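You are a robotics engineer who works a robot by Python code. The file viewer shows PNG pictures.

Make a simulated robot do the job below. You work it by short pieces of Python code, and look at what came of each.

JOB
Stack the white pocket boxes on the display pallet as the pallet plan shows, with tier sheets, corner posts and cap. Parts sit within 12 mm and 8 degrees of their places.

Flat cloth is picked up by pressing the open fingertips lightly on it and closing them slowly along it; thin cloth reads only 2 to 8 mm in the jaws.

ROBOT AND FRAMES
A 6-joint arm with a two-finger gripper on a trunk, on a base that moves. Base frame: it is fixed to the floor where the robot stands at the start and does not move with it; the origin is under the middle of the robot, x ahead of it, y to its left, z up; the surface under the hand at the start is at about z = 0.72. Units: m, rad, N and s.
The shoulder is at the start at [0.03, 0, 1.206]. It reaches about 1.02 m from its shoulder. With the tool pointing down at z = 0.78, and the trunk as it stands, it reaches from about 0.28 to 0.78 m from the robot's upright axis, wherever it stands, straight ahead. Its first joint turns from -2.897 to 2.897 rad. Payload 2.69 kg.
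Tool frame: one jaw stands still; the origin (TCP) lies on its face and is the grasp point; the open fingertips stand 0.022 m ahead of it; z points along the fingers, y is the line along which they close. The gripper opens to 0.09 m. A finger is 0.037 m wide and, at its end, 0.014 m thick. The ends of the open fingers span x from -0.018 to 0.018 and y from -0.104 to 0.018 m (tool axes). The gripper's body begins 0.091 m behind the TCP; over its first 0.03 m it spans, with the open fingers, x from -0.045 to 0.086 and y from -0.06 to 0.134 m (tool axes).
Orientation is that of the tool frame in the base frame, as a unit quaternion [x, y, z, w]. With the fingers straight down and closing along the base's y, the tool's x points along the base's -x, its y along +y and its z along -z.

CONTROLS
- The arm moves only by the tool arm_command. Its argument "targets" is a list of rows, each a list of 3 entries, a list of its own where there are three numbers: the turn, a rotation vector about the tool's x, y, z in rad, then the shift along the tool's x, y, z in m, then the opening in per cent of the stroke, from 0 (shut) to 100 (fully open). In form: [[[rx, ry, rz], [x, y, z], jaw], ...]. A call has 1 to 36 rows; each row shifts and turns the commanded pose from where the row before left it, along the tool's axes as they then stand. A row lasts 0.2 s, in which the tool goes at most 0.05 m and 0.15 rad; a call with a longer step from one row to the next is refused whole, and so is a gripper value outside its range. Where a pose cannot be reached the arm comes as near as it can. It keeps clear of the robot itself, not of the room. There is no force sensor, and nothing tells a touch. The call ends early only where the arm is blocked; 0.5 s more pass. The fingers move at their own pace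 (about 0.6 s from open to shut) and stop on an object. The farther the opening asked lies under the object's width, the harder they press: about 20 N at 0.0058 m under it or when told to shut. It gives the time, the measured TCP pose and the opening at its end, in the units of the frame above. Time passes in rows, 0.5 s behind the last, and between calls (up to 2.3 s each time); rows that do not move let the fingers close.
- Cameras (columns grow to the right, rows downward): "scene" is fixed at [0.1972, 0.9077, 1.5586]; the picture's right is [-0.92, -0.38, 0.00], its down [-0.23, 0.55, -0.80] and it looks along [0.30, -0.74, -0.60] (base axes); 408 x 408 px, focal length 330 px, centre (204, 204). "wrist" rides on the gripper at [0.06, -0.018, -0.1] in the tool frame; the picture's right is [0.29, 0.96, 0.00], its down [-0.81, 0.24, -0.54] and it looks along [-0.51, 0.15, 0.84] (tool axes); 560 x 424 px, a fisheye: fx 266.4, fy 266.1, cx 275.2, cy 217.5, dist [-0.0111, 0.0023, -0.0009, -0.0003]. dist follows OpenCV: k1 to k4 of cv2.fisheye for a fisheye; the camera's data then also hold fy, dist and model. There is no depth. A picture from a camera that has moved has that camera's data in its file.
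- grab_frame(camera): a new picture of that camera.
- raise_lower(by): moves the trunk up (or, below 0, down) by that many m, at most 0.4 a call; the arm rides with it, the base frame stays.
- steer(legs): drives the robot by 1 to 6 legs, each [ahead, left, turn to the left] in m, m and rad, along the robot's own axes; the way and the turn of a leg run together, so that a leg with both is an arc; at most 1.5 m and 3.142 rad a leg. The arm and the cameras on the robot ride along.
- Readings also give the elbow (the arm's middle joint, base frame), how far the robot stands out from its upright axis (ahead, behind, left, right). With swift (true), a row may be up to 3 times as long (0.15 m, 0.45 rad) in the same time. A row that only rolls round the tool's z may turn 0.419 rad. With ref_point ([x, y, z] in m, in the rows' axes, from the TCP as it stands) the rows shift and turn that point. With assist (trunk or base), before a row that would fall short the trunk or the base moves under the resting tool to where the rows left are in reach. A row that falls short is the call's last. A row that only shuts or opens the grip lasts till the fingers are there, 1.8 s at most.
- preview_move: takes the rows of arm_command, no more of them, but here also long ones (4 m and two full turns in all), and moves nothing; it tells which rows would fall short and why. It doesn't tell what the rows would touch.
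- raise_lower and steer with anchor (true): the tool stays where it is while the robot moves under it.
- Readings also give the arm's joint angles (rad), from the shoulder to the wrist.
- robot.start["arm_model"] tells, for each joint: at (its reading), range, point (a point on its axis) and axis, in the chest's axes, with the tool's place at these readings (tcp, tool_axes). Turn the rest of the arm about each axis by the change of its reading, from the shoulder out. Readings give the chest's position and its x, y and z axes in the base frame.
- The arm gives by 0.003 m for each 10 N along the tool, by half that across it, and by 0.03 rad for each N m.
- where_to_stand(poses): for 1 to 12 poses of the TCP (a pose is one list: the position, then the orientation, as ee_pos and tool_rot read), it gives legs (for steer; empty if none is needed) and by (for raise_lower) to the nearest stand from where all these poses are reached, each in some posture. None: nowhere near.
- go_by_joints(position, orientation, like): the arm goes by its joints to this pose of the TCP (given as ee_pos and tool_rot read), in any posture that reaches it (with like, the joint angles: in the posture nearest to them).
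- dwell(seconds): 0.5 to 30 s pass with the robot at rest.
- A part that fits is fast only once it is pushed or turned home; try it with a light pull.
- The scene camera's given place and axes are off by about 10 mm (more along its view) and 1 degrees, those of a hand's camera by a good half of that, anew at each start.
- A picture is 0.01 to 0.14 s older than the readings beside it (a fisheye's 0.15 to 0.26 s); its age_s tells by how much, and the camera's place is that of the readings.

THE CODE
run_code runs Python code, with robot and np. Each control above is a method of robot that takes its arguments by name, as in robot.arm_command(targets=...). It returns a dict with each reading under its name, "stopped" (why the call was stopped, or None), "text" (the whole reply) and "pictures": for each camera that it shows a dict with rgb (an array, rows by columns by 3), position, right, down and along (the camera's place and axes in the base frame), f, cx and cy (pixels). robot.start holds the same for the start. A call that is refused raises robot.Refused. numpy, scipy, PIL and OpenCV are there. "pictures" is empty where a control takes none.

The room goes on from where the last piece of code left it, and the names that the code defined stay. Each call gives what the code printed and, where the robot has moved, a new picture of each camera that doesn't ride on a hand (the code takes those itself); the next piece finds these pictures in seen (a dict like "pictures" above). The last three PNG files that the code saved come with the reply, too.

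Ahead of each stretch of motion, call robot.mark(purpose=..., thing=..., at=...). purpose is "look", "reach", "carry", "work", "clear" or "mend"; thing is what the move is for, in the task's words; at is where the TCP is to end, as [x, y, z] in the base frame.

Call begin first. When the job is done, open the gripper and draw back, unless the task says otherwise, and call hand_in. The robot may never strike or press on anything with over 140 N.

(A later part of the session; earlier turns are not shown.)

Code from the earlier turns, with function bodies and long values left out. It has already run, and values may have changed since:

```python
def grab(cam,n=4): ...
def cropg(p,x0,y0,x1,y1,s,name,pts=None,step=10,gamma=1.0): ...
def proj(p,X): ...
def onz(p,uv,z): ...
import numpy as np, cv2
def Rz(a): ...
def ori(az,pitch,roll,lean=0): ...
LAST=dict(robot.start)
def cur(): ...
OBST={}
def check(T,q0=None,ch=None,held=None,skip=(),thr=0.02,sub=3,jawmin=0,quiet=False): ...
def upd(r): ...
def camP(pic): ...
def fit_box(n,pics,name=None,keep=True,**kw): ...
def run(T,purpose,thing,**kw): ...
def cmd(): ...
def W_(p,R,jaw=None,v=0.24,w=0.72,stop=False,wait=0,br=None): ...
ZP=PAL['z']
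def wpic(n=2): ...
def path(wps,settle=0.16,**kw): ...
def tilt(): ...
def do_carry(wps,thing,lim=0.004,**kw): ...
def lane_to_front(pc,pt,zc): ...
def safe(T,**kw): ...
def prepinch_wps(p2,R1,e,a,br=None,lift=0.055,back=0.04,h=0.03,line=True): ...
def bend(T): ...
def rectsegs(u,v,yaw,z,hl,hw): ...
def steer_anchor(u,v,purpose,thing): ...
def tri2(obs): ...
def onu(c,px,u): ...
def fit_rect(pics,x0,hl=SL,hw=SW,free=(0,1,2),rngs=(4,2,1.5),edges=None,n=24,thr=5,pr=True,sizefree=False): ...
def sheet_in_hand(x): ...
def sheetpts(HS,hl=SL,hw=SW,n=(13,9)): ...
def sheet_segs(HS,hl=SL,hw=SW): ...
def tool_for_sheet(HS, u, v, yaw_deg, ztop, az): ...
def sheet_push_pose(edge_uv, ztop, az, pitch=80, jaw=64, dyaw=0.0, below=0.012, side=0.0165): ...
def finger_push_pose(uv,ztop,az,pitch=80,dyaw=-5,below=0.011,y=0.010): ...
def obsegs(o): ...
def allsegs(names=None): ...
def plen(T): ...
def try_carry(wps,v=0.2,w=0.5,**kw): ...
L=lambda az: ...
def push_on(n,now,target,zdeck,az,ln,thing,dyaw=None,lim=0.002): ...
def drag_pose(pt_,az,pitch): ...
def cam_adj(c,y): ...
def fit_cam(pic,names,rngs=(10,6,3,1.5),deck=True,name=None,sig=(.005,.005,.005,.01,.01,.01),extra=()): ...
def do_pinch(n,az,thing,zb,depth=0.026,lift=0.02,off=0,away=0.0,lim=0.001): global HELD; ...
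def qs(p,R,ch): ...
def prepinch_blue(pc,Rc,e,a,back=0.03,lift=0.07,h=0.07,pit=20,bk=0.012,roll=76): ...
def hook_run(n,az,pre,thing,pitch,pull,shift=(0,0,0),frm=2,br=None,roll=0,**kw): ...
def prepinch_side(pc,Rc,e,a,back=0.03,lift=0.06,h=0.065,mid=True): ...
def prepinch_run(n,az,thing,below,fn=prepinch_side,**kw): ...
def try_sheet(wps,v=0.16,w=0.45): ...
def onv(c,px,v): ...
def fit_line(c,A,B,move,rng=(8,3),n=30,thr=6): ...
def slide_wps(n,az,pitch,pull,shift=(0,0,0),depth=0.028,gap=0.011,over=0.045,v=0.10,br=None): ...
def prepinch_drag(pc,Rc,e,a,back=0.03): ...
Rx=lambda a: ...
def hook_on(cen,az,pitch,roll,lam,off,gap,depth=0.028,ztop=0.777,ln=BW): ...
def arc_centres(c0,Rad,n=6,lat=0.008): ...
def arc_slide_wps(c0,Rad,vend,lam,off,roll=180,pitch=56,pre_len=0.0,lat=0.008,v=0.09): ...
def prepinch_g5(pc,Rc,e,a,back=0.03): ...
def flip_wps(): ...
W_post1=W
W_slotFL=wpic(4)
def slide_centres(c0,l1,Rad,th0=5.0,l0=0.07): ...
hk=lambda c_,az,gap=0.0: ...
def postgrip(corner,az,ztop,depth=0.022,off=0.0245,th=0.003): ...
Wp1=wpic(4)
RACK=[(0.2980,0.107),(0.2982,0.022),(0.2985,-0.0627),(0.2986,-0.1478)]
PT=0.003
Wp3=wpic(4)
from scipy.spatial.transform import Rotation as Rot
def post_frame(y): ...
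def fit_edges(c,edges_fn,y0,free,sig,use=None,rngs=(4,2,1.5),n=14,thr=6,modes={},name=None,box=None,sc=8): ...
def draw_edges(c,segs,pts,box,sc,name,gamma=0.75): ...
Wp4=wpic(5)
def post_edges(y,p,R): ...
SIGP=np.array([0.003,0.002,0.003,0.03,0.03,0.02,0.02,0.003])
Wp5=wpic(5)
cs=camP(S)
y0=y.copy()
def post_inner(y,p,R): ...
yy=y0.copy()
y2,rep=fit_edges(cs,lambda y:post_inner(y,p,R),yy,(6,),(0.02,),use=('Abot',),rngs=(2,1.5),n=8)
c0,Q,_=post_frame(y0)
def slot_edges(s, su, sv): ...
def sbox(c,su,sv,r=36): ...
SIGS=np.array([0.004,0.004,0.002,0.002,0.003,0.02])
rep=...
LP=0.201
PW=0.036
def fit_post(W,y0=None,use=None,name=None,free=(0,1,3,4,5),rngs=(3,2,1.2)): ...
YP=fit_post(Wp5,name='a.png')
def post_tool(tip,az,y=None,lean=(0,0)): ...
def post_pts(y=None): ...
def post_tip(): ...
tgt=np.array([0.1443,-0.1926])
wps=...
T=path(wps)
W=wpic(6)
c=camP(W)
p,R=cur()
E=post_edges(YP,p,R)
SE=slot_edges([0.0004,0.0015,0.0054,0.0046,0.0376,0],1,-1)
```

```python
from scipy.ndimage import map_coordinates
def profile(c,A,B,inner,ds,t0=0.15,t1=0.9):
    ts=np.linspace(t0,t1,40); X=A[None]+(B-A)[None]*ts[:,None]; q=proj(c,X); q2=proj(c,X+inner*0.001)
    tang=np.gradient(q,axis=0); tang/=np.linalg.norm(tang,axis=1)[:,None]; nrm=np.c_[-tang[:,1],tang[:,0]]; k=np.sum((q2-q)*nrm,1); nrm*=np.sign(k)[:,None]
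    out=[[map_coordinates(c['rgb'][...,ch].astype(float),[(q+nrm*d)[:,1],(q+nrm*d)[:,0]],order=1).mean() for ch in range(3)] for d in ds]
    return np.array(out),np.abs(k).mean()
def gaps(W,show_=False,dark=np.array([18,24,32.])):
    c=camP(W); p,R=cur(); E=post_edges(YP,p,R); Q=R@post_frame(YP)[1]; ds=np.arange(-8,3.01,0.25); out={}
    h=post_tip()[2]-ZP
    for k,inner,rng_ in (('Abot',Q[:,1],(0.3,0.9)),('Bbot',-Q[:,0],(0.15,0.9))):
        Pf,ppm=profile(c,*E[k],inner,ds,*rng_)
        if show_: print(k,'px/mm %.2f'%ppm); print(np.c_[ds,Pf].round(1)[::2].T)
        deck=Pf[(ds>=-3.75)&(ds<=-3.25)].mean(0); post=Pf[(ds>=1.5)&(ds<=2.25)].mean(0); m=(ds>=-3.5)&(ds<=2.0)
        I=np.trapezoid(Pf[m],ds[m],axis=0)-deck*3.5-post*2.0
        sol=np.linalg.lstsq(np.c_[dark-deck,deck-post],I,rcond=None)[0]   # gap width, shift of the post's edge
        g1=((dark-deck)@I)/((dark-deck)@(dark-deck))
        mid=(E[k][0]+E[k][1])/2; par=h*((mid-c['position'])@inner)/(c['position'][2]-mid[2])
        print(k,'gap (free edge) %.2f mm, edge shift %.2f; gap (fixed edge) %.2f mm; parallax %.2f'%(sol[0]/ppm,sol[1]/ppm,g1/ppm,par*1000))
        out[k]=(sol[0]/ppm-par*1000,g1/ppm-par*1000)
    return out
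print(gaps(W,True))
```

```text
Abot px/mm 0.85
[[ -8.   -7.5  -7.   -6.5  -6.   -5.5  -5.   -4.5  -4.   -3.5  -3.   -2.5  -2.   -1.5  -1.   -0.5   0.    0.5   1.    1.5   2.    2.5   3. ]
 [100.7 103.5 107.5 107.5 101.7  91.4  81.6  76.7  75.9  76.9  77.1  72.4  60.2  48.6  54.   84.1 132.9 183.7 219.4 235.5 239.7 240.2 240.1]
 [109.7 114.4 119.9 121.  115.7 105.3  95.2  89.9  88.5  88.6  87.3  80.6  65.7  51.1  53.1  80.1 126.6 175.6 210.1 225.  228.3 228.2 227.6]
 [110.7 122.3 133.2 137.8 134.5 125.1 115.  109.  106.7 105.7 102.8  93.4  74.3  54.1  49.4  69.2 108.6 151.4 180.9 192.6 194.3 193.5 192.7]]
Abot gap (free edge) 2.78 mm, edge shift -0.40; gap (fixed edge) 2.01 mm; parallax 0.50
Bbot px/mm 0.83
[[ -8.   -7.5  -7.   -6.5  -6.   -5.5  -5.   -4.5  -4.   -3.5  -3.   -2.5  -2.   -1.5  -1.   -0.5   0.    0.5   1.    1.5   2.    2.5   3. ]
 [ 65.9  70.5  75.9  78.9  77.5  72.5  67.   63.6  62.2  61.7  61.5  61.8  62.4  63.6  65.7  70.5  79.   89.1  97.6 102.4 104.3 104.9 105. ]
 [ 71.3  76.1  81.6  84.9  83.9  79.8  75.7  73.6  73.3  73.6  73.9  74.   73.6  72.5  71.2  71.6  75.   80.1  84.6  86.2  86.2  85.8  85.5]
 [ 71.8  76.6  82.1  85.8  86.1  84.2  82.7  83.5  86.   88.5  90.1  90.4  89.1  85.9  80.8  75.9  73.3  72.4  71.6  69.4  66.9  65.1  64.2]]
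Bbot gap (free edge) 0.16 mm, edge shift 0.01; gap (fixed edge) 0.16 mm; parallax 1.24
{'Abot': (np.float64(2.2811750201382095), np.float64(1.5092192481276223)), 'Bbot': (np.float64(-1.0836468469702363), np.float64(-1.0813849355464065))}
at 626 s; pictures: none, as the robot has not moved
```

```python
def gaps(W,dark=np.array([18,24,32.]),segs=((0.1,0.5),(0.5,0.9))):
    c=camP(W); p,R=cur(); E=post_edges(YP,p,R); Q=R@post_frame(YP)[1]; ds=np.arange(-8,3.01,0.25); out={}
    h=post_tip()[2]-ZP
    for k,inner in (('Abot',Q[:,1]),('Bbot',-Q[:,0])):
        mid=(E[k][0]+E[k][1])/2; par=1000*h*((mid-c['position'])@inner)/(c['position'][2]-mid[2]); r=[]
        for rng_ in segs:
            if k=='Abot': rng_=(0.3+0.75*(rng_[0]-0.1),0.3+0.75*(rng_[1]-0.1))
            Pf,ppm=profile(c,*E[k],inner,ds,*rng_)
            deck=Pf[(ds>=-3.75)&(ds<=-3.25)].mean(0); post=Pf[(ds>=1.5)&(ds<=2.25)].mean(0); m=(ds>=-3.5)&(ds<=2.0)
            I=np.trapezoid(Pf[m],ds[m],axis=0)-deck*3.5-post*2.0
            sol=np.linalg.lstsq(np.c_[dark-deck,deck-post],I,rcond=None)[0]; g1=((dark-deck)@I)/((dark-deck)@(dark-deck))
            r.append((sol[0]/ppm-par,g1/ppm-par,sol[1]/ppm))
        print(k,'h %.1f par %.2f'%(h*1000,par),' | '.join('gap %.2f (fixed %.2f, shift %.2f)'%x for x in r)); out[k]=np.array(r)
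    return out
gaps(W)
def tip_move(d,v=0.015,dyaw=0,purpose='carry'):
    pc,Rc=cmd(); p,R=cur(); tp=post_tip(); Rn=Rz(np.radians(dyaw))@Rc; pn=tp+Rz(np.radians(dyaw))@(pc-tp)+np.array(d)
    T=path([W_(pn,Rn,v=v)]); run(T,purpose,'corner post'); upd(robot.dwell(seconds=0.5)); print('tip moved',((post_tip()-tp)*1000).round(2),'tip',post_tip())
    return wpic(6)
W=tip_move([0.001,0.0019,-0.005]); gaps(W); cropg(W,255,90,320,150,16,'b.png',gamma=0.7,step=5)
```

```text
Abot h 8.4 par 0.50 gap 2.20 (fixed 1.44, shift -0.41) | gap 2.37 (fixed 1.58, shift -0.40)
Bbot h 8.4 par 1.24 gap -1.27 (fixed -1.27, shift 0.13) | gap -0.89 (fixed -0.91, shift -0.08)
at [ 0.1426 -0.1642  1.0074] err mm [-1.1  1.5 -0.5] rot err deg [-0.07 -0.01 -0.11] width 0.0032 t 627.3
tip moved [-0.12  3.32 -5.45] tip [ 0.145  -0.1905  0.8066]
Abot h 2.6 par 0.15 gap 1.74 (fixed 1.05, shift -0.31) | gap 1.82 (fixed 1.20, shift -0.28)
Bbot h 2.6 par 0.38 gap 1.09 (fixed 1.08, shift -0.22) | gap 1.70 (fixed 1.58, shift -0.28)
at 628 s; pictures: scene, b.png
```

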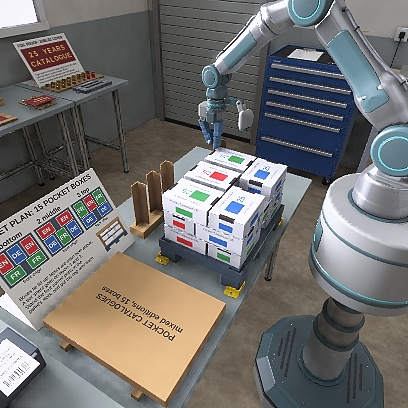

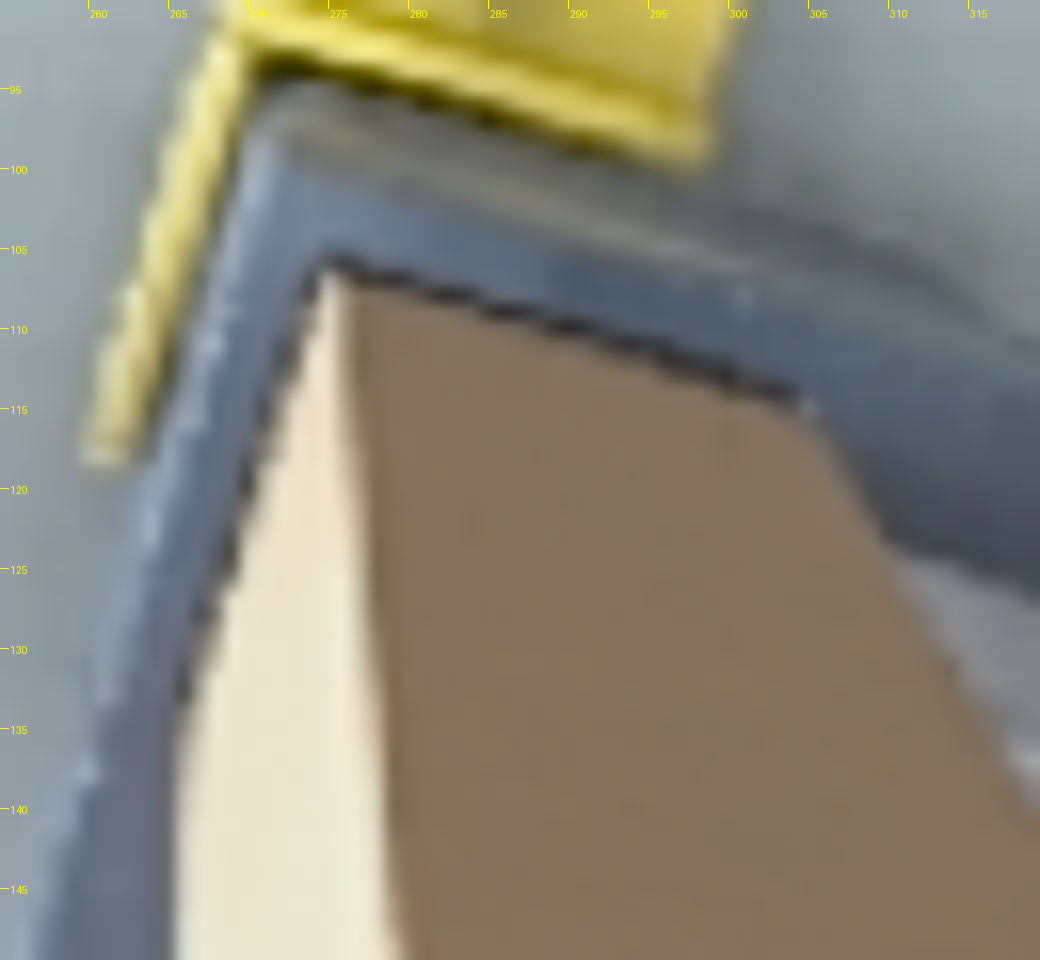

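```python
def slot_long(s,su,sv):
    E=slot_edges(s,su,sv); o=E['pu'][0]; E['pu']=(o,o+(E['pu'][1]-o)*2.6); E['pv']=(o,o+(E['pv'][1]-o)*2.0); return E
c=camP(W)
s,rep=fit_edges(c,lambda s:slot_long(s,1,-1),[0.0018,0.0015,0.0054,0.0046,0.0376,0.005],(0,1,5),SIGS[[0,1,5]],use=('ou','ov'),rngs=(1.0,0.8),n=20,thr=4,name='a.png',box=(240,85,400,200),sc=7); print(s[:2]*1000,np.degrees(s[5]),rep)
yy=fit_post(W,YP,use=('corner','Bfree','Afree','Btop','Btop2'))
for Wx in (Wp1,Wp3,Wp4,Wp5):
    c=camP(Wx); s,rep=fit_edges(c,lambda s:slot_edges(s,1,-1),[0.0015,0.0015,0.0054,0.0046,0.0376,0.005],(0,1,5),SIGS[[0,1,5]],use=('ou','ov','iu','iv'),rngs=(1.5,1.2),n=16,thr=4); print(s[:2]*1000,np.degrees(s[5]).round(2))
    for n in ('g5',): fit_box(n,[Wx],None,keep=False,free=(0,1,2,3),rngs=(4,2,1.5))
print(cur()[1])
```

```text
[0.7742 2.4393] 0.6604413272044565 {'ou': (20, 0.02), 'ov': (20, 0.02)}
post top [26.0825 -2.5277  0.    ] rot [ 1.03 -0.3   0.13] tip [ 25.02  -6.15 200.96] {'corner': (14, 0.12), 'Bfree': (13, -0.11), 'Afree': (14, -0.05), 'Btop': (14, 0.07), 'Btop2': (13, -0.21)}
[2.1803 1.2933] 0.38
g5 u 0.0600 v -0.1287 yaw -0.05 z 0.9242 tilt 0.00 0.00 | n 90 inl 74 med 0.16 sd [0.0003 0.0002 0.0024 0.0002]
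[1.3622 1.3866] 0.17
g5 u 0.0597 v -0.1286 yaw -0.02 z 0.9247 tilt 0.00 0.00 | n 89 inl 75 med 0.21 sd [0.0003 0.0002 0.0026 0.0002]
[1.141 1.588] 0.4
g5 u 0.0595 v -0.1286 yaw -0.07 z 0.9247 tilt 0.00 0.00 | n 82 inl 72 med 0.12 sd [0.0002 0.0001 0.0015 0.0003]
[1.569  2.4013] 0.36
g5 u 0.0592 v -0.1274 yaw -0.11 z 0.9242 tilt 0.00 0.00 | n 81 inl 68 med 0.17 sd [0.0003 0.0002 0.0018 0.0003]
[[ 0.0004 -0.9998 -0.0182]
 [-1.     -0.0003 -0.0074]
 [ 0.0074  0.0182 -0.9998]]
at 628 s; pictures: a.png
```

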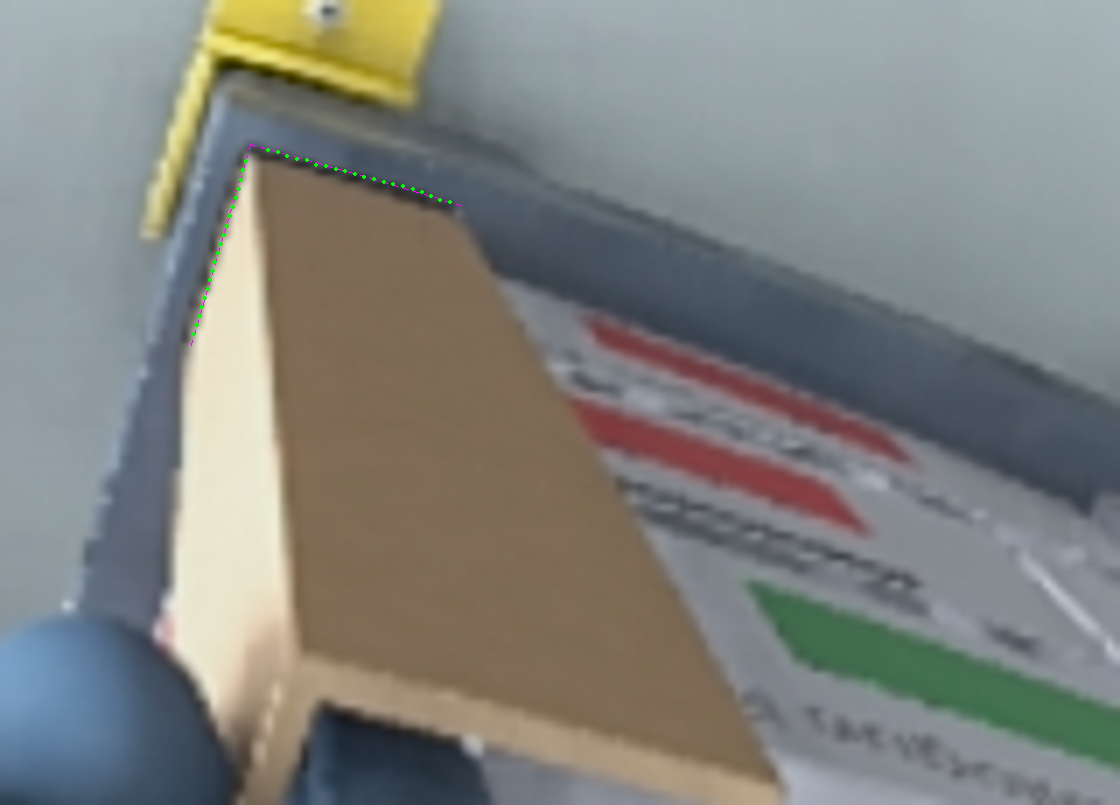

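```python
def tip_insert(d,dz,dyaw=0):
    pc,Rc=cmd(); tp=post_tip(); Rn=Rz(np.radians(dyaw))@Rc; pn=tp+Rz(np.radians(dyaw))@(pc-tp)+np.array(d)
    T=path([W_(pn,Rn,v=0.01),W_(pn+[0,0,-dz],Rn,v=0.008)]); run(T,'carry','corner post'); upd(robot.dwell(seconds=0.5)); print('tip moved',((post_tip()-tp)*1000).round(2),'tip',post_tip(),'tcp',cur()[0])
    return wpic(6)
W=tip_insert([0.0004,-0.0003,-0.0005],0.0055,0.4); gaps(W); cropg(W,255,90,320,150,16,'b.png',gamma=0.7,step=5)
yy=fit_post(W,YP,use=('corner','Bfree','Afree','Btop','Btop2'),free=(0,1,2,3,4,5)); fit_box('g5',[W],'a.png',keep=False,free=(0,1,2,3),rngs=(4,2,1.5))
```

```text
at [ 0.1428 -0.1647  1.0031] err mm [-0.4  0.6  2.1] rot err deg [ 0.08  0.17 -0.03] width 0.0032 t 629.3
tip moved [-0.44  0.58 -3.98] tip [ 0.145  -0.1906  0.8022] tcp [ 0.1428 -0.1648  1.0031]
Abot h -1.4 par -0.08 gap 1.92 (fixed 1.44, shift -0.22) | gap 1.97 (fixed 1.31, shift -0.30)
Bbot h -1.4 par -0.21 gap 1.48 (fixed 1.47, shift -0.09) | gap 1.91 (fixed 1.83, shift -0.18)
post top [25.4422 -2.1438  1.3621] rot [ 1.2  -0.07  0.04] tip [ 25.21  -6.36 202.32] {'corner': (14, 0.06), 'Bfree': (13, 0.01), 'Afree': (14, -0.05), 'Btop': (14, 0.07), 'Btop2': (14, -0.07)}
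g5 u 0.0590 v -0.1279 yaw 0.10 z 0.9243 tilt 0.00 0.00 | n 72 inl 61 med 0.23 sd [0.0001 0.0001 0.0021 0.0003]
at 630 s; pictures: scene, b.png, a.png
```

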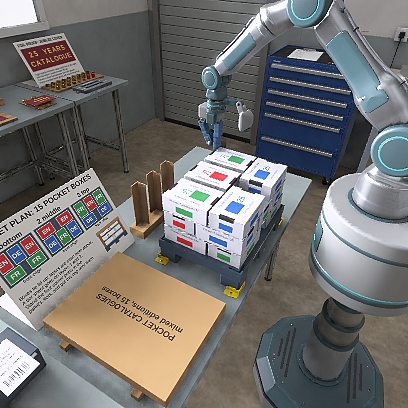

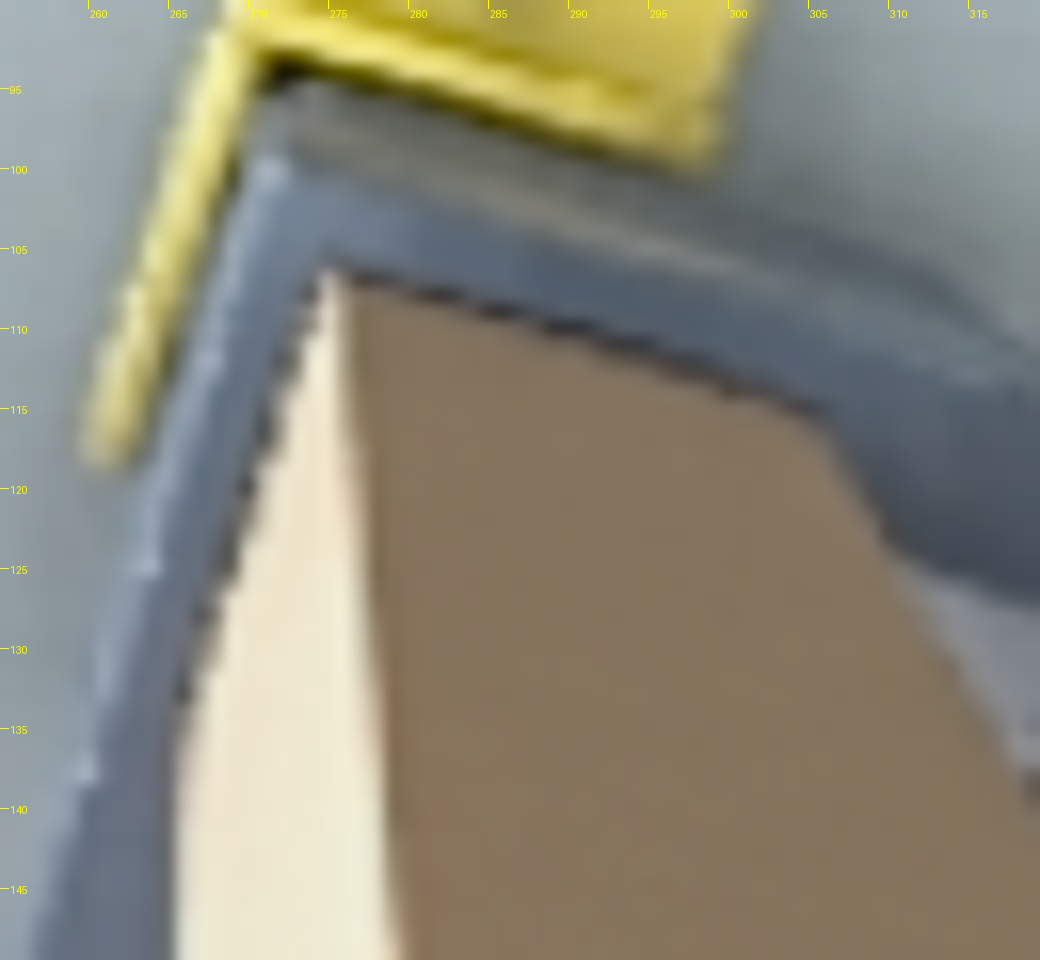

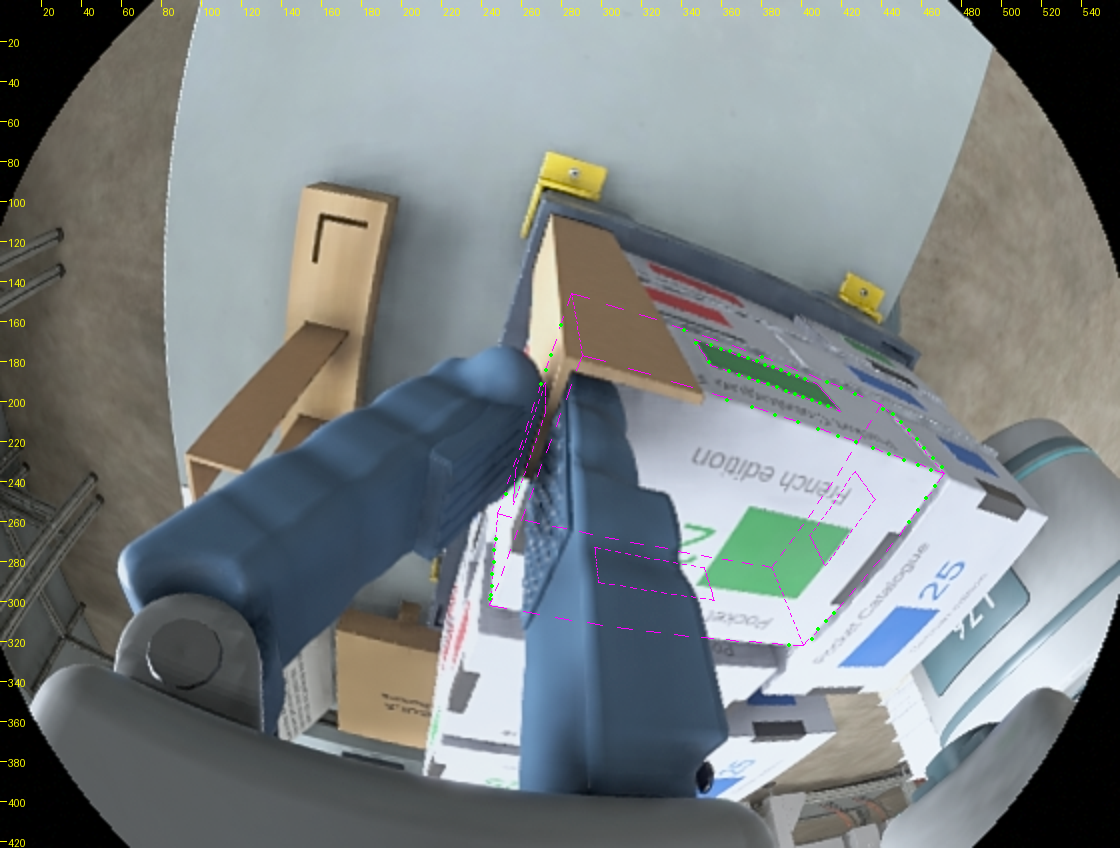

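```python
pc,Rc=cmd(); tp=post_tip()
T=path([W_(pc+[0,0,0.003],Rc,v=0.015),W_(pc+[0.0008,-0.0008,0.0036],Rc,v=0.008)]); run(T,'carry','corner post'); upd(robot.dwell(seconds=0.5)); print('tip moved',((post_tip()-tp)*1000).round(2),'tip',post_tip(),'tcp',cur()[0])
W=wpic(6); gaps(W); cropg(W,255,90,320,150,16,'b.png',gamma=0.7,step=5)
```

```text
at [ 0.1449 -0.1655  1.0053] err mm [ 1.4  0.5 -1.3] rot err deg [ 0.08  0.17 -0.03] width 0.0032 t 630.9
tip moved [ 2.07 -0.02  2.24] tip [ 0.147  -0.1912  0.8044] tcp [ 0.1448 -0.1654  1.0053]
Abot h 0.6 par 0.04 gap 1.42 (fixed 1.38, shift -0.03) | gap 1.50 (fixed 1.45, shift -0.03)
Bbot h 0.6 par 0.09 gap 0.77 (fixed 0.76, shift -0.06) | gap 1.02 (fixed 0.98, shift -0.12)
at 631 s; pictures: scene, b.png
```

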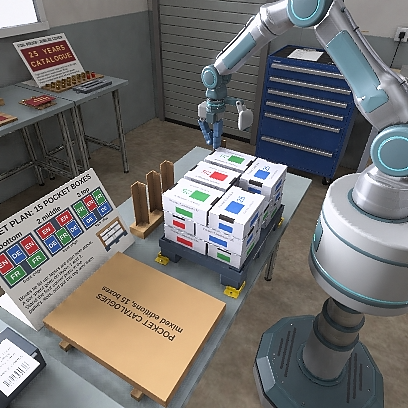

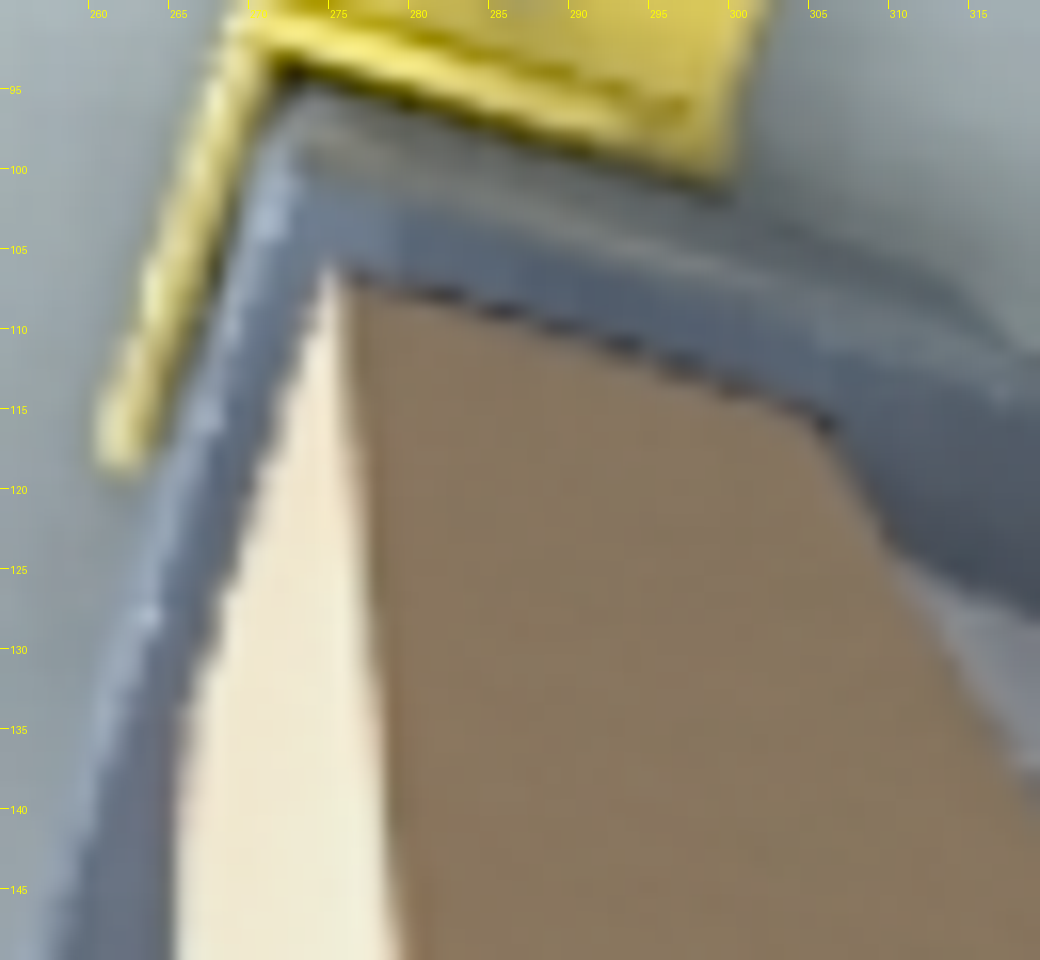

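```python
def profs(W):
    c=camP(W); p,R=cur(); E=post_edges(YP,p,R); Q=R@post_frame(YP)[1]; ds=np.arange(-9,2.01,0.25); out=[]
    for k,inner,rg in (('Abot',Q[:,1],(0.2,0.9)),('Bbot',-Q[:,0],(0.1,0.9))):
        Pf,ppm=profile(c,*E[k],inner,ds,*rg); out.append((ds,Pf,ppm))
    return out
pr=profs(W)
for ds,Pf,ppm in pr: print(ppm); print(np.c_[ds,Pf].round(1)[::2].T)
```

```text
0.854652332305158
[[ -9.   -8.5  -8.   -7.5  -7.   -6.5  -6.   -5.5  -5.   -4.5  -4.   -3.5  -3.   -2.5  -2.   -1.5  -1.   -0.5   0.    0.5   1.    1.5   2. ]
 [145.7 136.2 123.6 110.  100.7  98.7 103.3 110.7 114.9 111.2  99.   82.8  71.   66.1  65.2  67.3  77.3 100.8 137.4 179.3 211.9 227.4 232.4]
 [147.3 137.4 125.6 113.8 107.  107.8 115.  124.4 129.7 126.3 113.8  96.7  83.8  77.8  75.3  75.4  82.6 102.7 135.6 174.1 203.8 217.1 220.4]
 [118.7 109.4 101.8  96.9  98.8 108.3 123.  138.1 147.  145.5 133.7 116.6 103.   95.5  90.6  87.1  89.2 102.3 127.2 157.8 180.5 188.7 188.9]]
0.8326412997116763
[[-9.  -8.5 -8.  -7.5 -7.  -6.5 -6.  -5.5 -5.  -4.5 -4.  -3.5 -3.  -2.5 -2.  -1.5 -1.  -0.5  0.   0.5  1.   1.5  2. ]
 [63.8 66.4 70.5 75.8 79.6 78.8 73.8 67.7 62.1 57.9 55.4 54.2 54.  54.5 55.  53.9 51.3 52.6 62.4 77.1 89.7 96.7 99.5]
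 [68.5 71.2 75.5 81.  85.1 84.9 80.7 75.6 71.1 67.8 65.9 65.2 65.  65.  64.2 60.8 54.9 51.9 57.2 67.6 76.7 81.  82.4]
 [68.7 71.5 75.8 81.4 86.  87.  84.8 82.1 80.3 79.4 79.4 79.7 79.8 79.5 77.3 71.4 61.6 53.7 53.4 58.5 63.1 64.4 63.7]]
at 631 s; pictures: none, as the robot has not moved
```

```python
def peaks(W):
    out=[]
    for ds,Pf,ppm in profs(W):
        m=(ds>=-8.2)&(ds<=-3.5); L_=Pf[:,2]*0.5+Pf[:,1]*0.5; i=np.where(m)[0]; loc=[j for j in i if L_[j]>=L_[j-1] and L_[j]>=L_[j+1]]
        if not loc: out.append(None); continue
        j=loc[-1]; a=np.polyfit(ds[j-3:j+4],L_[j-3:j+4],2); out.append(round(-a[1]/2/a[0]/ppm,2))
    print('pallet edge from post face, mm',out); return out
peaks(W)
W=tip_insert([-0.0005,0,0],0.0052); gaps(W); peaks(W); cropg(W,255,90,320,150,16,'b.png',gamma=0.7,step=5)
```

```text
pallet edge from post face, mm [np.float64(-5.71), np.float64(-8.03)]
at [ 0.1444 -0.1657  1.0031] err mm [0.2 0.2 3.2] rot err deg [ 0.08  0.17 -0.12] width 0.0032 t 632.9
tip moved [-0.42  0.23 -2.  ] tip [ 0.1466 -0.1915  0.8022] tcp [ 0.1445 -0.1658  1.0031]
Abot h -1.2 par -0.07 gap 1.43 (fixed 1.23, shift -0.11) | gap 1.65 (fixed 1.37, shift -0.15)
Bbot h -1.2 par -0.18 gap 0.39 (fixed 0.45, shift 0.17) | gap 0.62 (fixed 0.62, shift 0.02)
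pallet edge from post face, mm [np.float64(-6.25), np.float64(-7.6)]
at 633 s; pictures: scene, b.png
```

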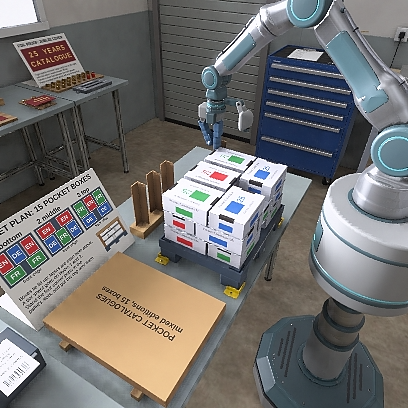

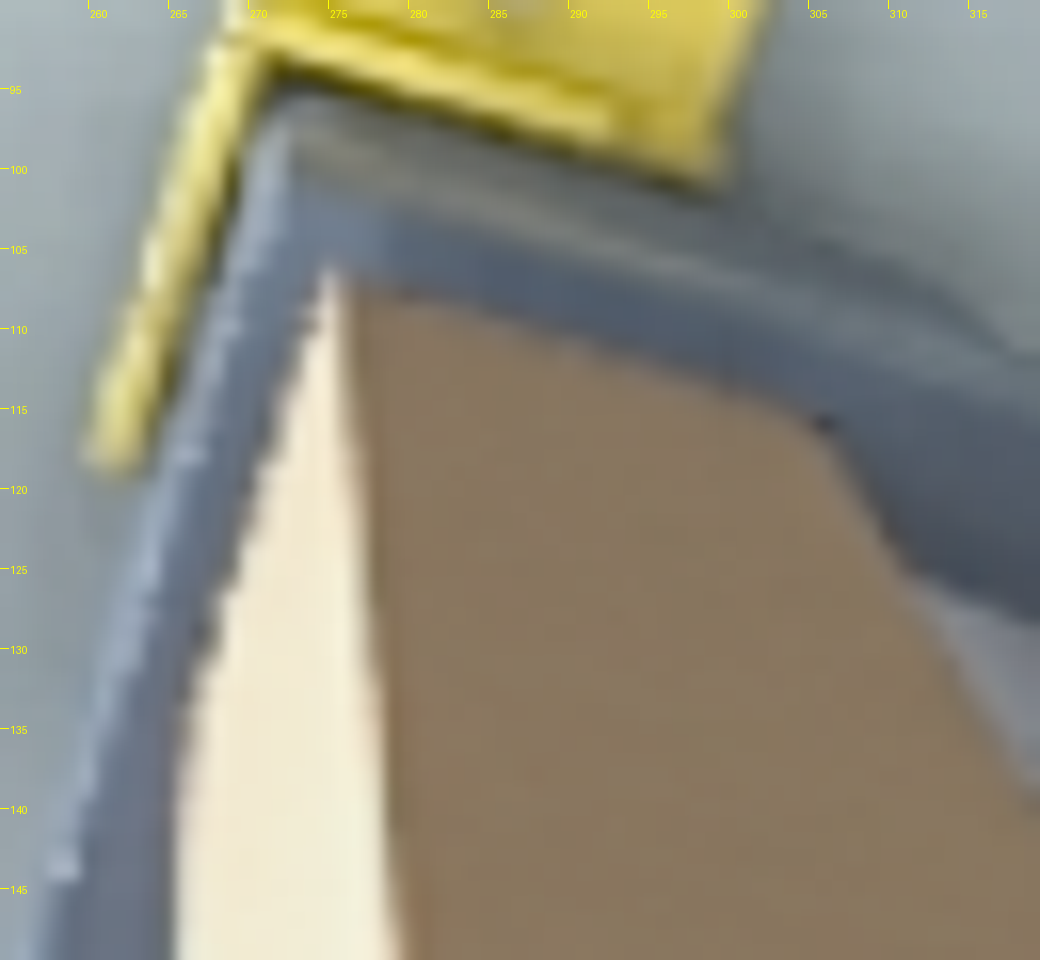

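```python
yy=fit_post(W,YP,use=('corner','Bfree','Afree','Btop','Btop2'))
pc,Rc=cmd(); T=path([W_(pc,Rc,9,wait=0.6)]); print(np.array(T[2]))
run(T,'clear','corner post'); upd(robot.dwell(seconds=0.5))
W=wpic(5); S=grab('scene',4); cropg(W,220,90,370,260,7,'a.png'); cropg(S,190,100,250,180,12,'s.png'); print(cur()[0])
```

```text
post top [26.1006 -2.5185  0.    ] rot [ 0.99 -0.32  0.16] tip [ 24.97  -6.   200.97] {'corner': (14, 0.11), 'Bfree': (10, -0.12), 'Afree': (13, -0.09), 'Btop': (14, 0.04), 'Btop2': (14, -0.18)}
[0.     3.3947 7.5    9.     9.     9.     9.    ]
at [ 0.1446 -0.1658  1.003 ] err mm [ 0.7  0.8 -0.2] rot err deg [ 0.22  0.5  -0.03] width 0.0085 t 635.0
[ 0.1445 -0.1659  1.003 ]
at 636 s; pictures: scene, a.png, s.png
```

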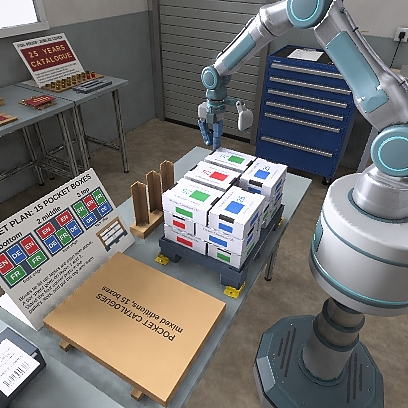

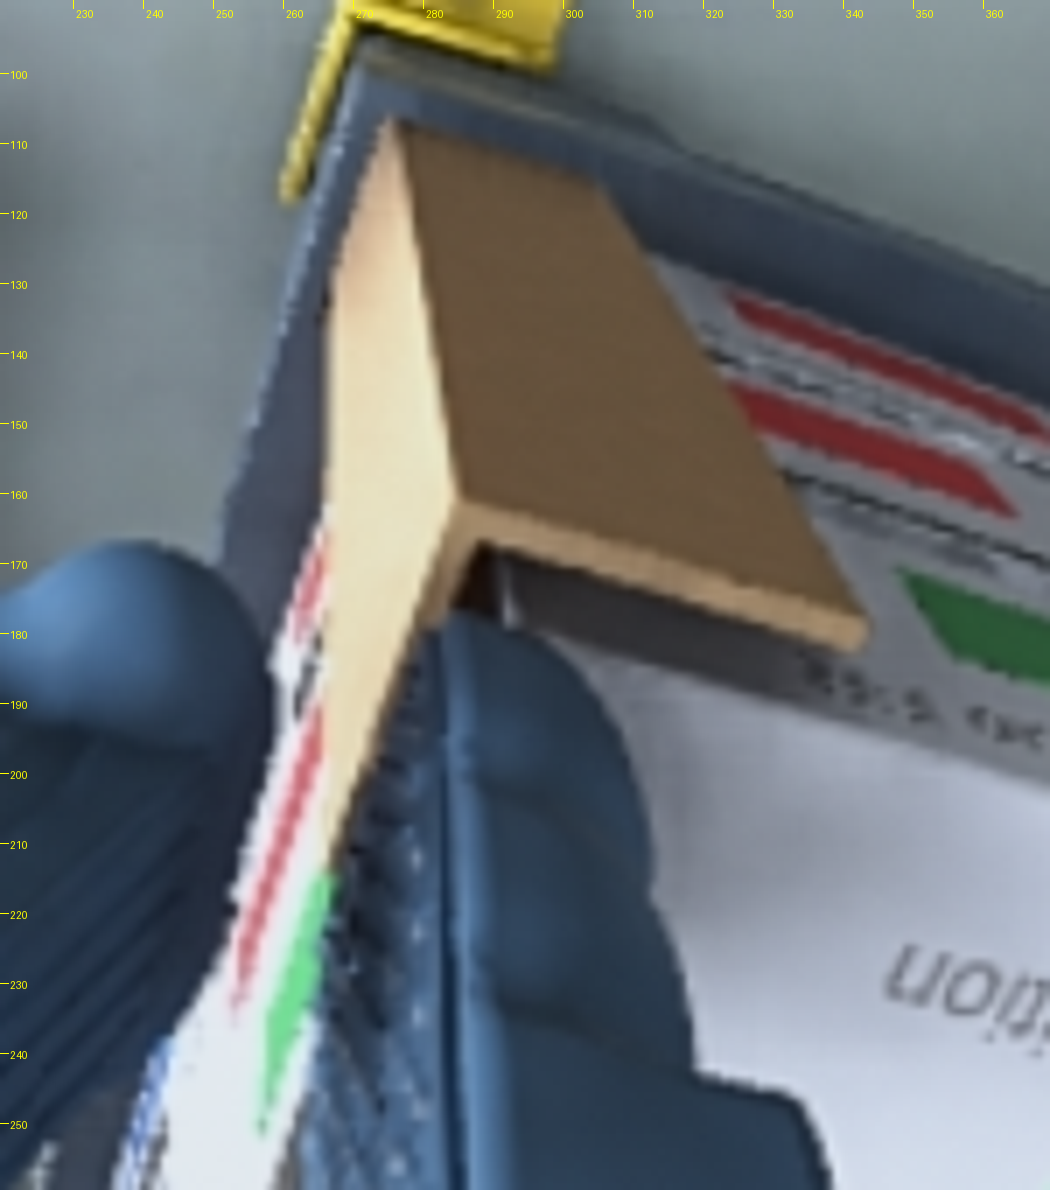

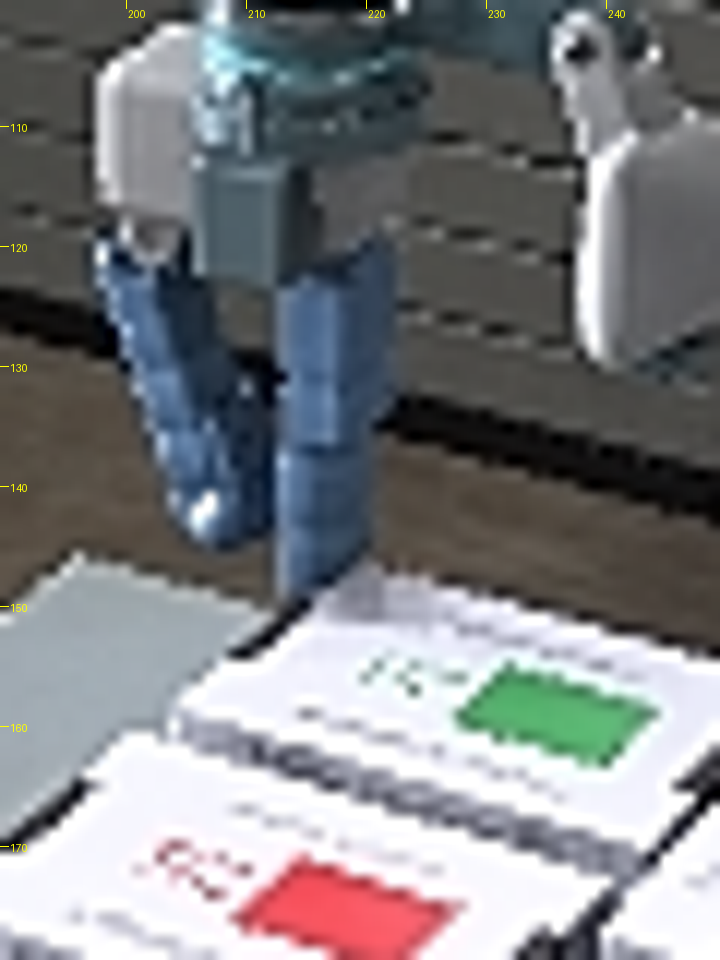

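```python
def standing_edges(x,az):
    # x: top outer corner (u,v,z), foot corner at deck height (u,v), yaw
    top=np.array(x[:3]); foot=np.array([x[3],x[4],ZP]); R=ori(az+np.degrees(x[5]),90,0); ax=(foot-top)/np.linalg.norm(foot-top)
    ex=R[:,0]-ax*(R[:,0]@ax); ey=np.cross(ax,ex); w=0.0357; Lp=np.linalg.norm(foot-top); F=lambda a,b,z: top-ex*a+ey*b+ax*z
    return dict(corner=(F(0,0,0.003),F(0,0,Lp)),Bfree=(F(0,w,0),F(0,w,Lp)),Afree=(F(w,0,0.05),F(w,0,Lp)),Btop=(F(0,0,0),F(0,w,0)),Btop2=(F(PT,PT,0),F(PT,w,0)),Bbot=(F(0,0,Lp),F(0,w,Lp)),Abot=(F(0,0,Lp),F(w,0,Lp)))
def fit_standing(W,top0,foot0,az,name=None,rngs=(4,2,1.2),use=None):
    c=camP(W); q=proj(c,np.array([top0,[foot0[0],foot0[1],ZP]])); bx=(max(0,q[:,0].min()-35),max(0,q[:,1].min()-15),min(560,q[:,0].max()+70),min(424,q[:,1].max()+55))
    x,rep=fit_edges(c,lambda x:standing_edges(x,az),list(top0)+list(foot0)+[0],range(6),(0.006,0.006,0.01,0.003,0.003,0.02),rngs=rngs,name=name,box=bx,sc=7,use=use)
    print('top',x[:3],'foot',x[3:5],'yaw %.2f'%np.degrees(x[5]),rep); return x
c=camP(W); print([onz(c,np.array([285.2,161]),z) for z in (0.97,0.975,0.98)],[np.linalg.norm(onz(c,np.array([285.2,161]),z)-onz(c,np.array([344,178]),z)) for z in (0.97,0.975,0.98)])
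xBR=fit_standing(W,onz(c,np.array([285.2,161]),0.975),(0.1455,-0.1915),90,'a.png')
```

```text
[array([ 0.1423, -0.1883,  0.97  ]), array([ 0.1432, -0.19  ,  0.975 ]), array([ 0.144 , -0.1918,  0.98  ])] [np.float64(0.036953366079033774), np.float64(0.035642532380434924), np.float64(0.03433169868183608)]
top [ 0.1435 -0.1908  0.9765] foot [ 0.1452 -0.1919] yaw -0.35 {'corner': (14, 0.15), 'Bfree': (12, 0.03), 'Afree': (13, 0.15), 'Btop': (14, 0.08), 'Btop2': (14, -0.08), 'Bbot': (14, 0.11), 'Abot': (14, 0.91)}
at 636 s; pictures: a.png
```

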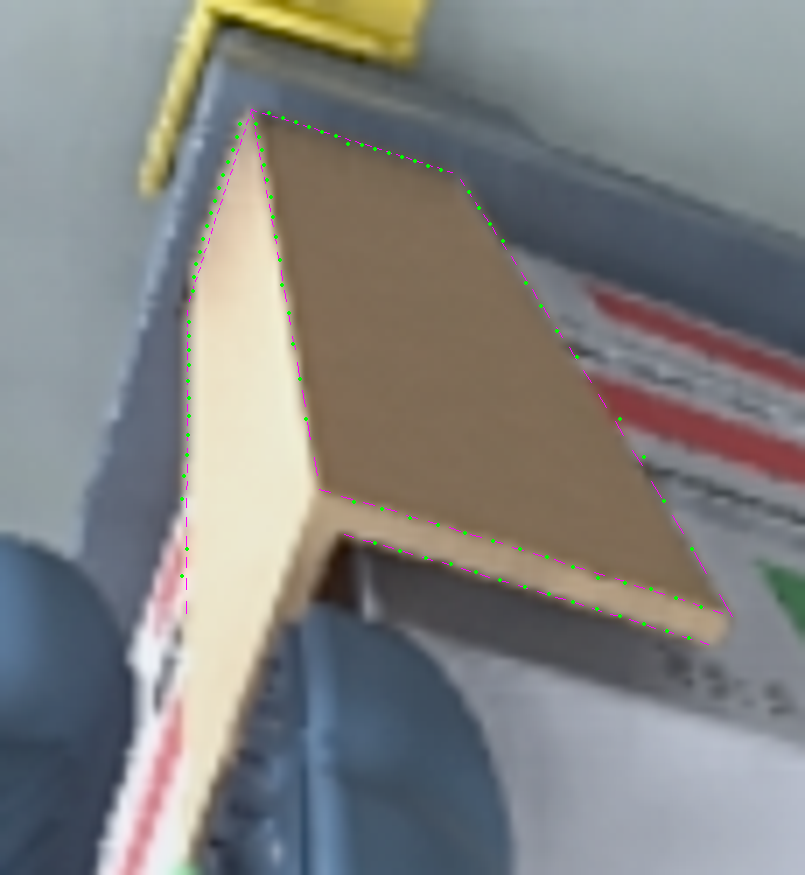

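```python
POSTS={'BR':xBR}
def add_post(name,su,sv):
    OBST['post'+name+'a']=(np.array([su*(0.1438-0.018),sv*(0.1938-0.0015),0.89]),0.0,np.array([0.018,0.0015,0.087]))
    OBST['post'+name+'b']=(np.array([su*(0.1438-0.0015),sv*(0.1938-0.018),0.89]),0.0,np.array([0.0015,0.018,0.087]))
def add_rackpost(i):
    u,v=RACK[i]; OBST['rp%da'%i]=(np.array([u-0.0015,v+0.018,0.84]),0.0,np.array([0.0015,0.018,0.088])); OBST['rp%db'%i]=(np.array([u-0.018,v+0.0015,0.84]),0.0,np.array([0.018,0.0015,0.088]))
add_post('BR',1,-1); RACK=[(0.2980,0.1065),(0.2984,0.0215),(0.2990,-0.0631),(0.2990,-0.1478)]
for i in range(3): add_rackpost(i)
ZF=[ZP]
def standing_edges(x,az):
    top=np.array(x[:3]); foot=np.array([x[3],x[4],ZF[0]]); R=ori(az+np.degrees(x[5]),90,0); ax=(foot-top)/np.linalg.norm(foot-top)
    ex=R[:,0]-ax*(R[:,0]@ax); ey=np.cross(ax,ex); w=0.0357; Lp=np.linalg.norm(foot-top); F=lambda a,b,z: top-ex*a+ey*b+ax*z
    return dict(corner=(F(0,0,0.003),F(0,0,Lp)),Bfree=(F(0,w,0),F(0,w,Lp)),Afree=(F(w,0,0.05),F(w,0,Lp)),Btop=(F(0,0,0),F(0,w,0)),Btop2=(F(PT,PT,0),F(PT,w,0)),Bbot=(F(0,0,Lp),F(0,w,Lp)),Abot=(F(0,0,Lp),F(w,0,Lp)))
def fit_standing(W,top0,foot0,az,name=None,rngs=(4,2,1.2),use=None,zf=ZP,free=range(6)):
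    ZF[0]=zf; c=camP(W); q=proj(c,np.array([top0,[foot0[0],foot0[1],zf]])); bx=(max(0,q[:,0].min()-35),max(0,q[:,1].min()-15),min(560,q[:,0].max()+75),min(424,q[:,1].max()+60))
    free=list(free); x,rep=fit_edges(c,lambda x:standing_edges(x,az),list(top0)+list(foot0)+[0],free,np.array((0.006,0.006,0.01,0.003,0.003,0.02))[free],rngs=rngs,name=name,box=bx,sc=7,use=use)
    print('top',x[:3],'foot',x[3:5],'yaw %.2f'%np.degrees(x[5]),rep); return x
def to_rack(i,via):
    g,Rg=postgrip(RACK[i],90,0.9283,depth=0.020,off=0.0265); hov=g+[-0.004,0,0.028]
    T=path(via+[W_(hov+[-0.006,0,0.02],Rg,18,v=0.2),W_(hov,Rg,18,v=0.06)]); safe(T,frm=2); run(T,'reach','corner post'); upd(robot.dwell(seconds=0.5)); W=wpic(5)
    x=fit_standing(W,[RACK[i][0],RACK[i][1],0.9283],RACK[i],90,'a.png',zf=0.7545,free=(0,1,3,4,5),use=('corner','Bfree','Afree','Btop','Btop2','Bbot')); return W,x
pc,Rc=cmd()
W,x=to_rack(2,[W_(pc+[0.001,0,0.018],Rc,v=0.1),W_(np.array([0.20,-0.115,1.02]),ori(90,90,0),16)])
```

```text
rows 11 unreachable rows [] limit margins [2.51 0.93 0.91 2.85 0.94 1.22] max dq/row [0.05 0.08 0.12 0.01 0.05 0.05] q end [ 0.13  1.13  0.94  0.    1.07 -1.57]
  near: fix-rp2a 9mm@10, fix-rp2b 12mm@10, mov-rp2a 17mm@10, fix-postBRb 19mm@2, mov-rp2b 19mm@10, fix-g5 19mm@2
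at [ 0.2917 -0.038   0.9552] err mm [-0.3 -1.4 -3.1] rot err deg [ 0.08  0.09 -0.04] width 0.0157 t 638.1
top [ 0.299  -0.0629  0.9283] foot [ 0.2998 -0.0634] yaw -0.04 {'corner': (14, 0.16), 'Bfree': (14, -0.2), 'Afree': (14, 0.02), 'Btop': (14, 0.3), 'Btop2': (14, -0.21), 'Bbot': (14, -0.02)}
at 639 s; pictures: scene, a.png
```

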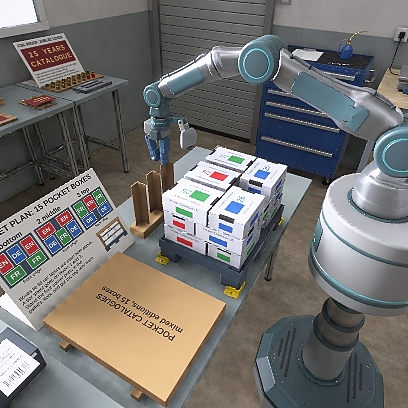

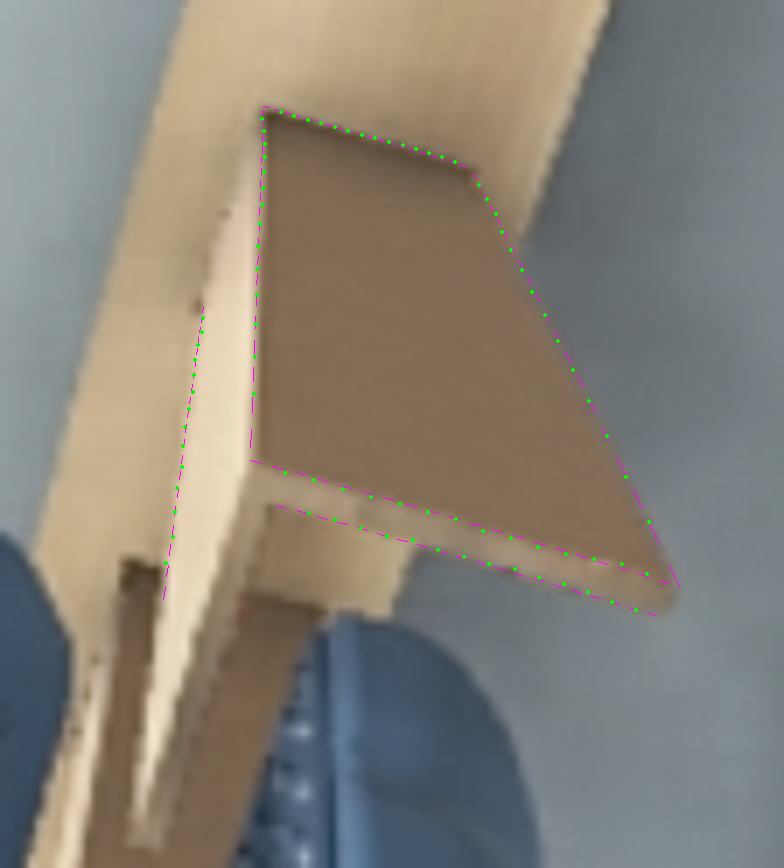

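```python
def pick_post(i,x,onward):
    global YP
    Rg=ori(90,90,0); g=np.array([x[0]-0.0027,x[1]+0.0262,0.9303])
    OBST.pop('rp%da'%i,None); OBST.pop('rp%db'%i,None)
    YP=np.array([0.0262,-0.0025,0.002,0.02,-0.005,0.002,LP,0.0357])
    w=[W_(g+[-0.003,0,0.016],Rg,15,v=0.06),W_(g+[-0.0018,0,0.002],Rg,v=0.04),W_(g,Rg,v=0.015,stop=True),W_(g,Rg,0,wait=0.5),W_(g+[0,0,0.012],Rg,v=0.03),W_(g+[0,0,0.04],Rg,v=0.06)]
    n0=len(path(w)[0]); T=path(w+[W_(*post_tool(t,az),v=v) for t,az,v in onward]); safe(T,held=post_pts(),frm=n0)
    run(T,'reach','corner post') if 0 else None
    T=path(w[:4]); run(T,'reach','corner post'); print('width',LAST['width'],cur()[0]); assert LAST['width']>0.002
    pc,Rc=cmd(); T=path([W_(pc+[0,0,0.012],Rc,v=0.03),W_(pc+[0,0,0.04],Rc,v=0.06)]+[W_(*post_tool(t,az),v=v) for t,az,v in onward]); run(T,'carry','corner post'); upd(robot.dwell(seconds=0.5))
    W=wpic(5); YP=fit_post(W,YP,name='a.png',rngs=(5,3,2,1.2)); return W
W=pick_post(2,x,[((0.285,-0.085,0.80),90,0.12),((0.235,-0.19,0.825),88,0.2),((0.19,-0.255,0.83),80,0.15)])
```

```text
rows 23 unreachable rows [] limit margins [2.44 0.88 0.89 2.85 0.9  1.29] max dq/row [0.05 0.05 0.08 0.   0.02 0.04] q end [ 0.43  0.84  1.32 -0.01  1.   -1.69]
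  near: 
at [ 0.2962 -0.0371  0.9306] err mm [-0.1 -0.4  0.3] rot err deg [ 0.06  0.41 -0.2 ] width 0.0031 t 641.7
width 0.0031 [ 0.2962 -0.0371  0.9306]
at [ 0.192  -0.2278  1.0342] err mm [-0.1  0.9  1.3] rot err deg [-0.2   0.29  0.07] width 0.0033 t 645.1
post top [26.3504 -2.1997  2.    ] rot [ 1.33 -0.18  0.03] tip [ 25.71  -6.86 202.95] {'corner': (14, 0.04), 'Bfree': (14, 0.03), 'Bbot': (14, 0.01), 'Abot': (13, -0.02), 'Afree': (14, -0.1), 'Btop': (14, 0.18), 'Btop2': (13, -0.08)}
at 646 s; pictures: scene, a.png
```

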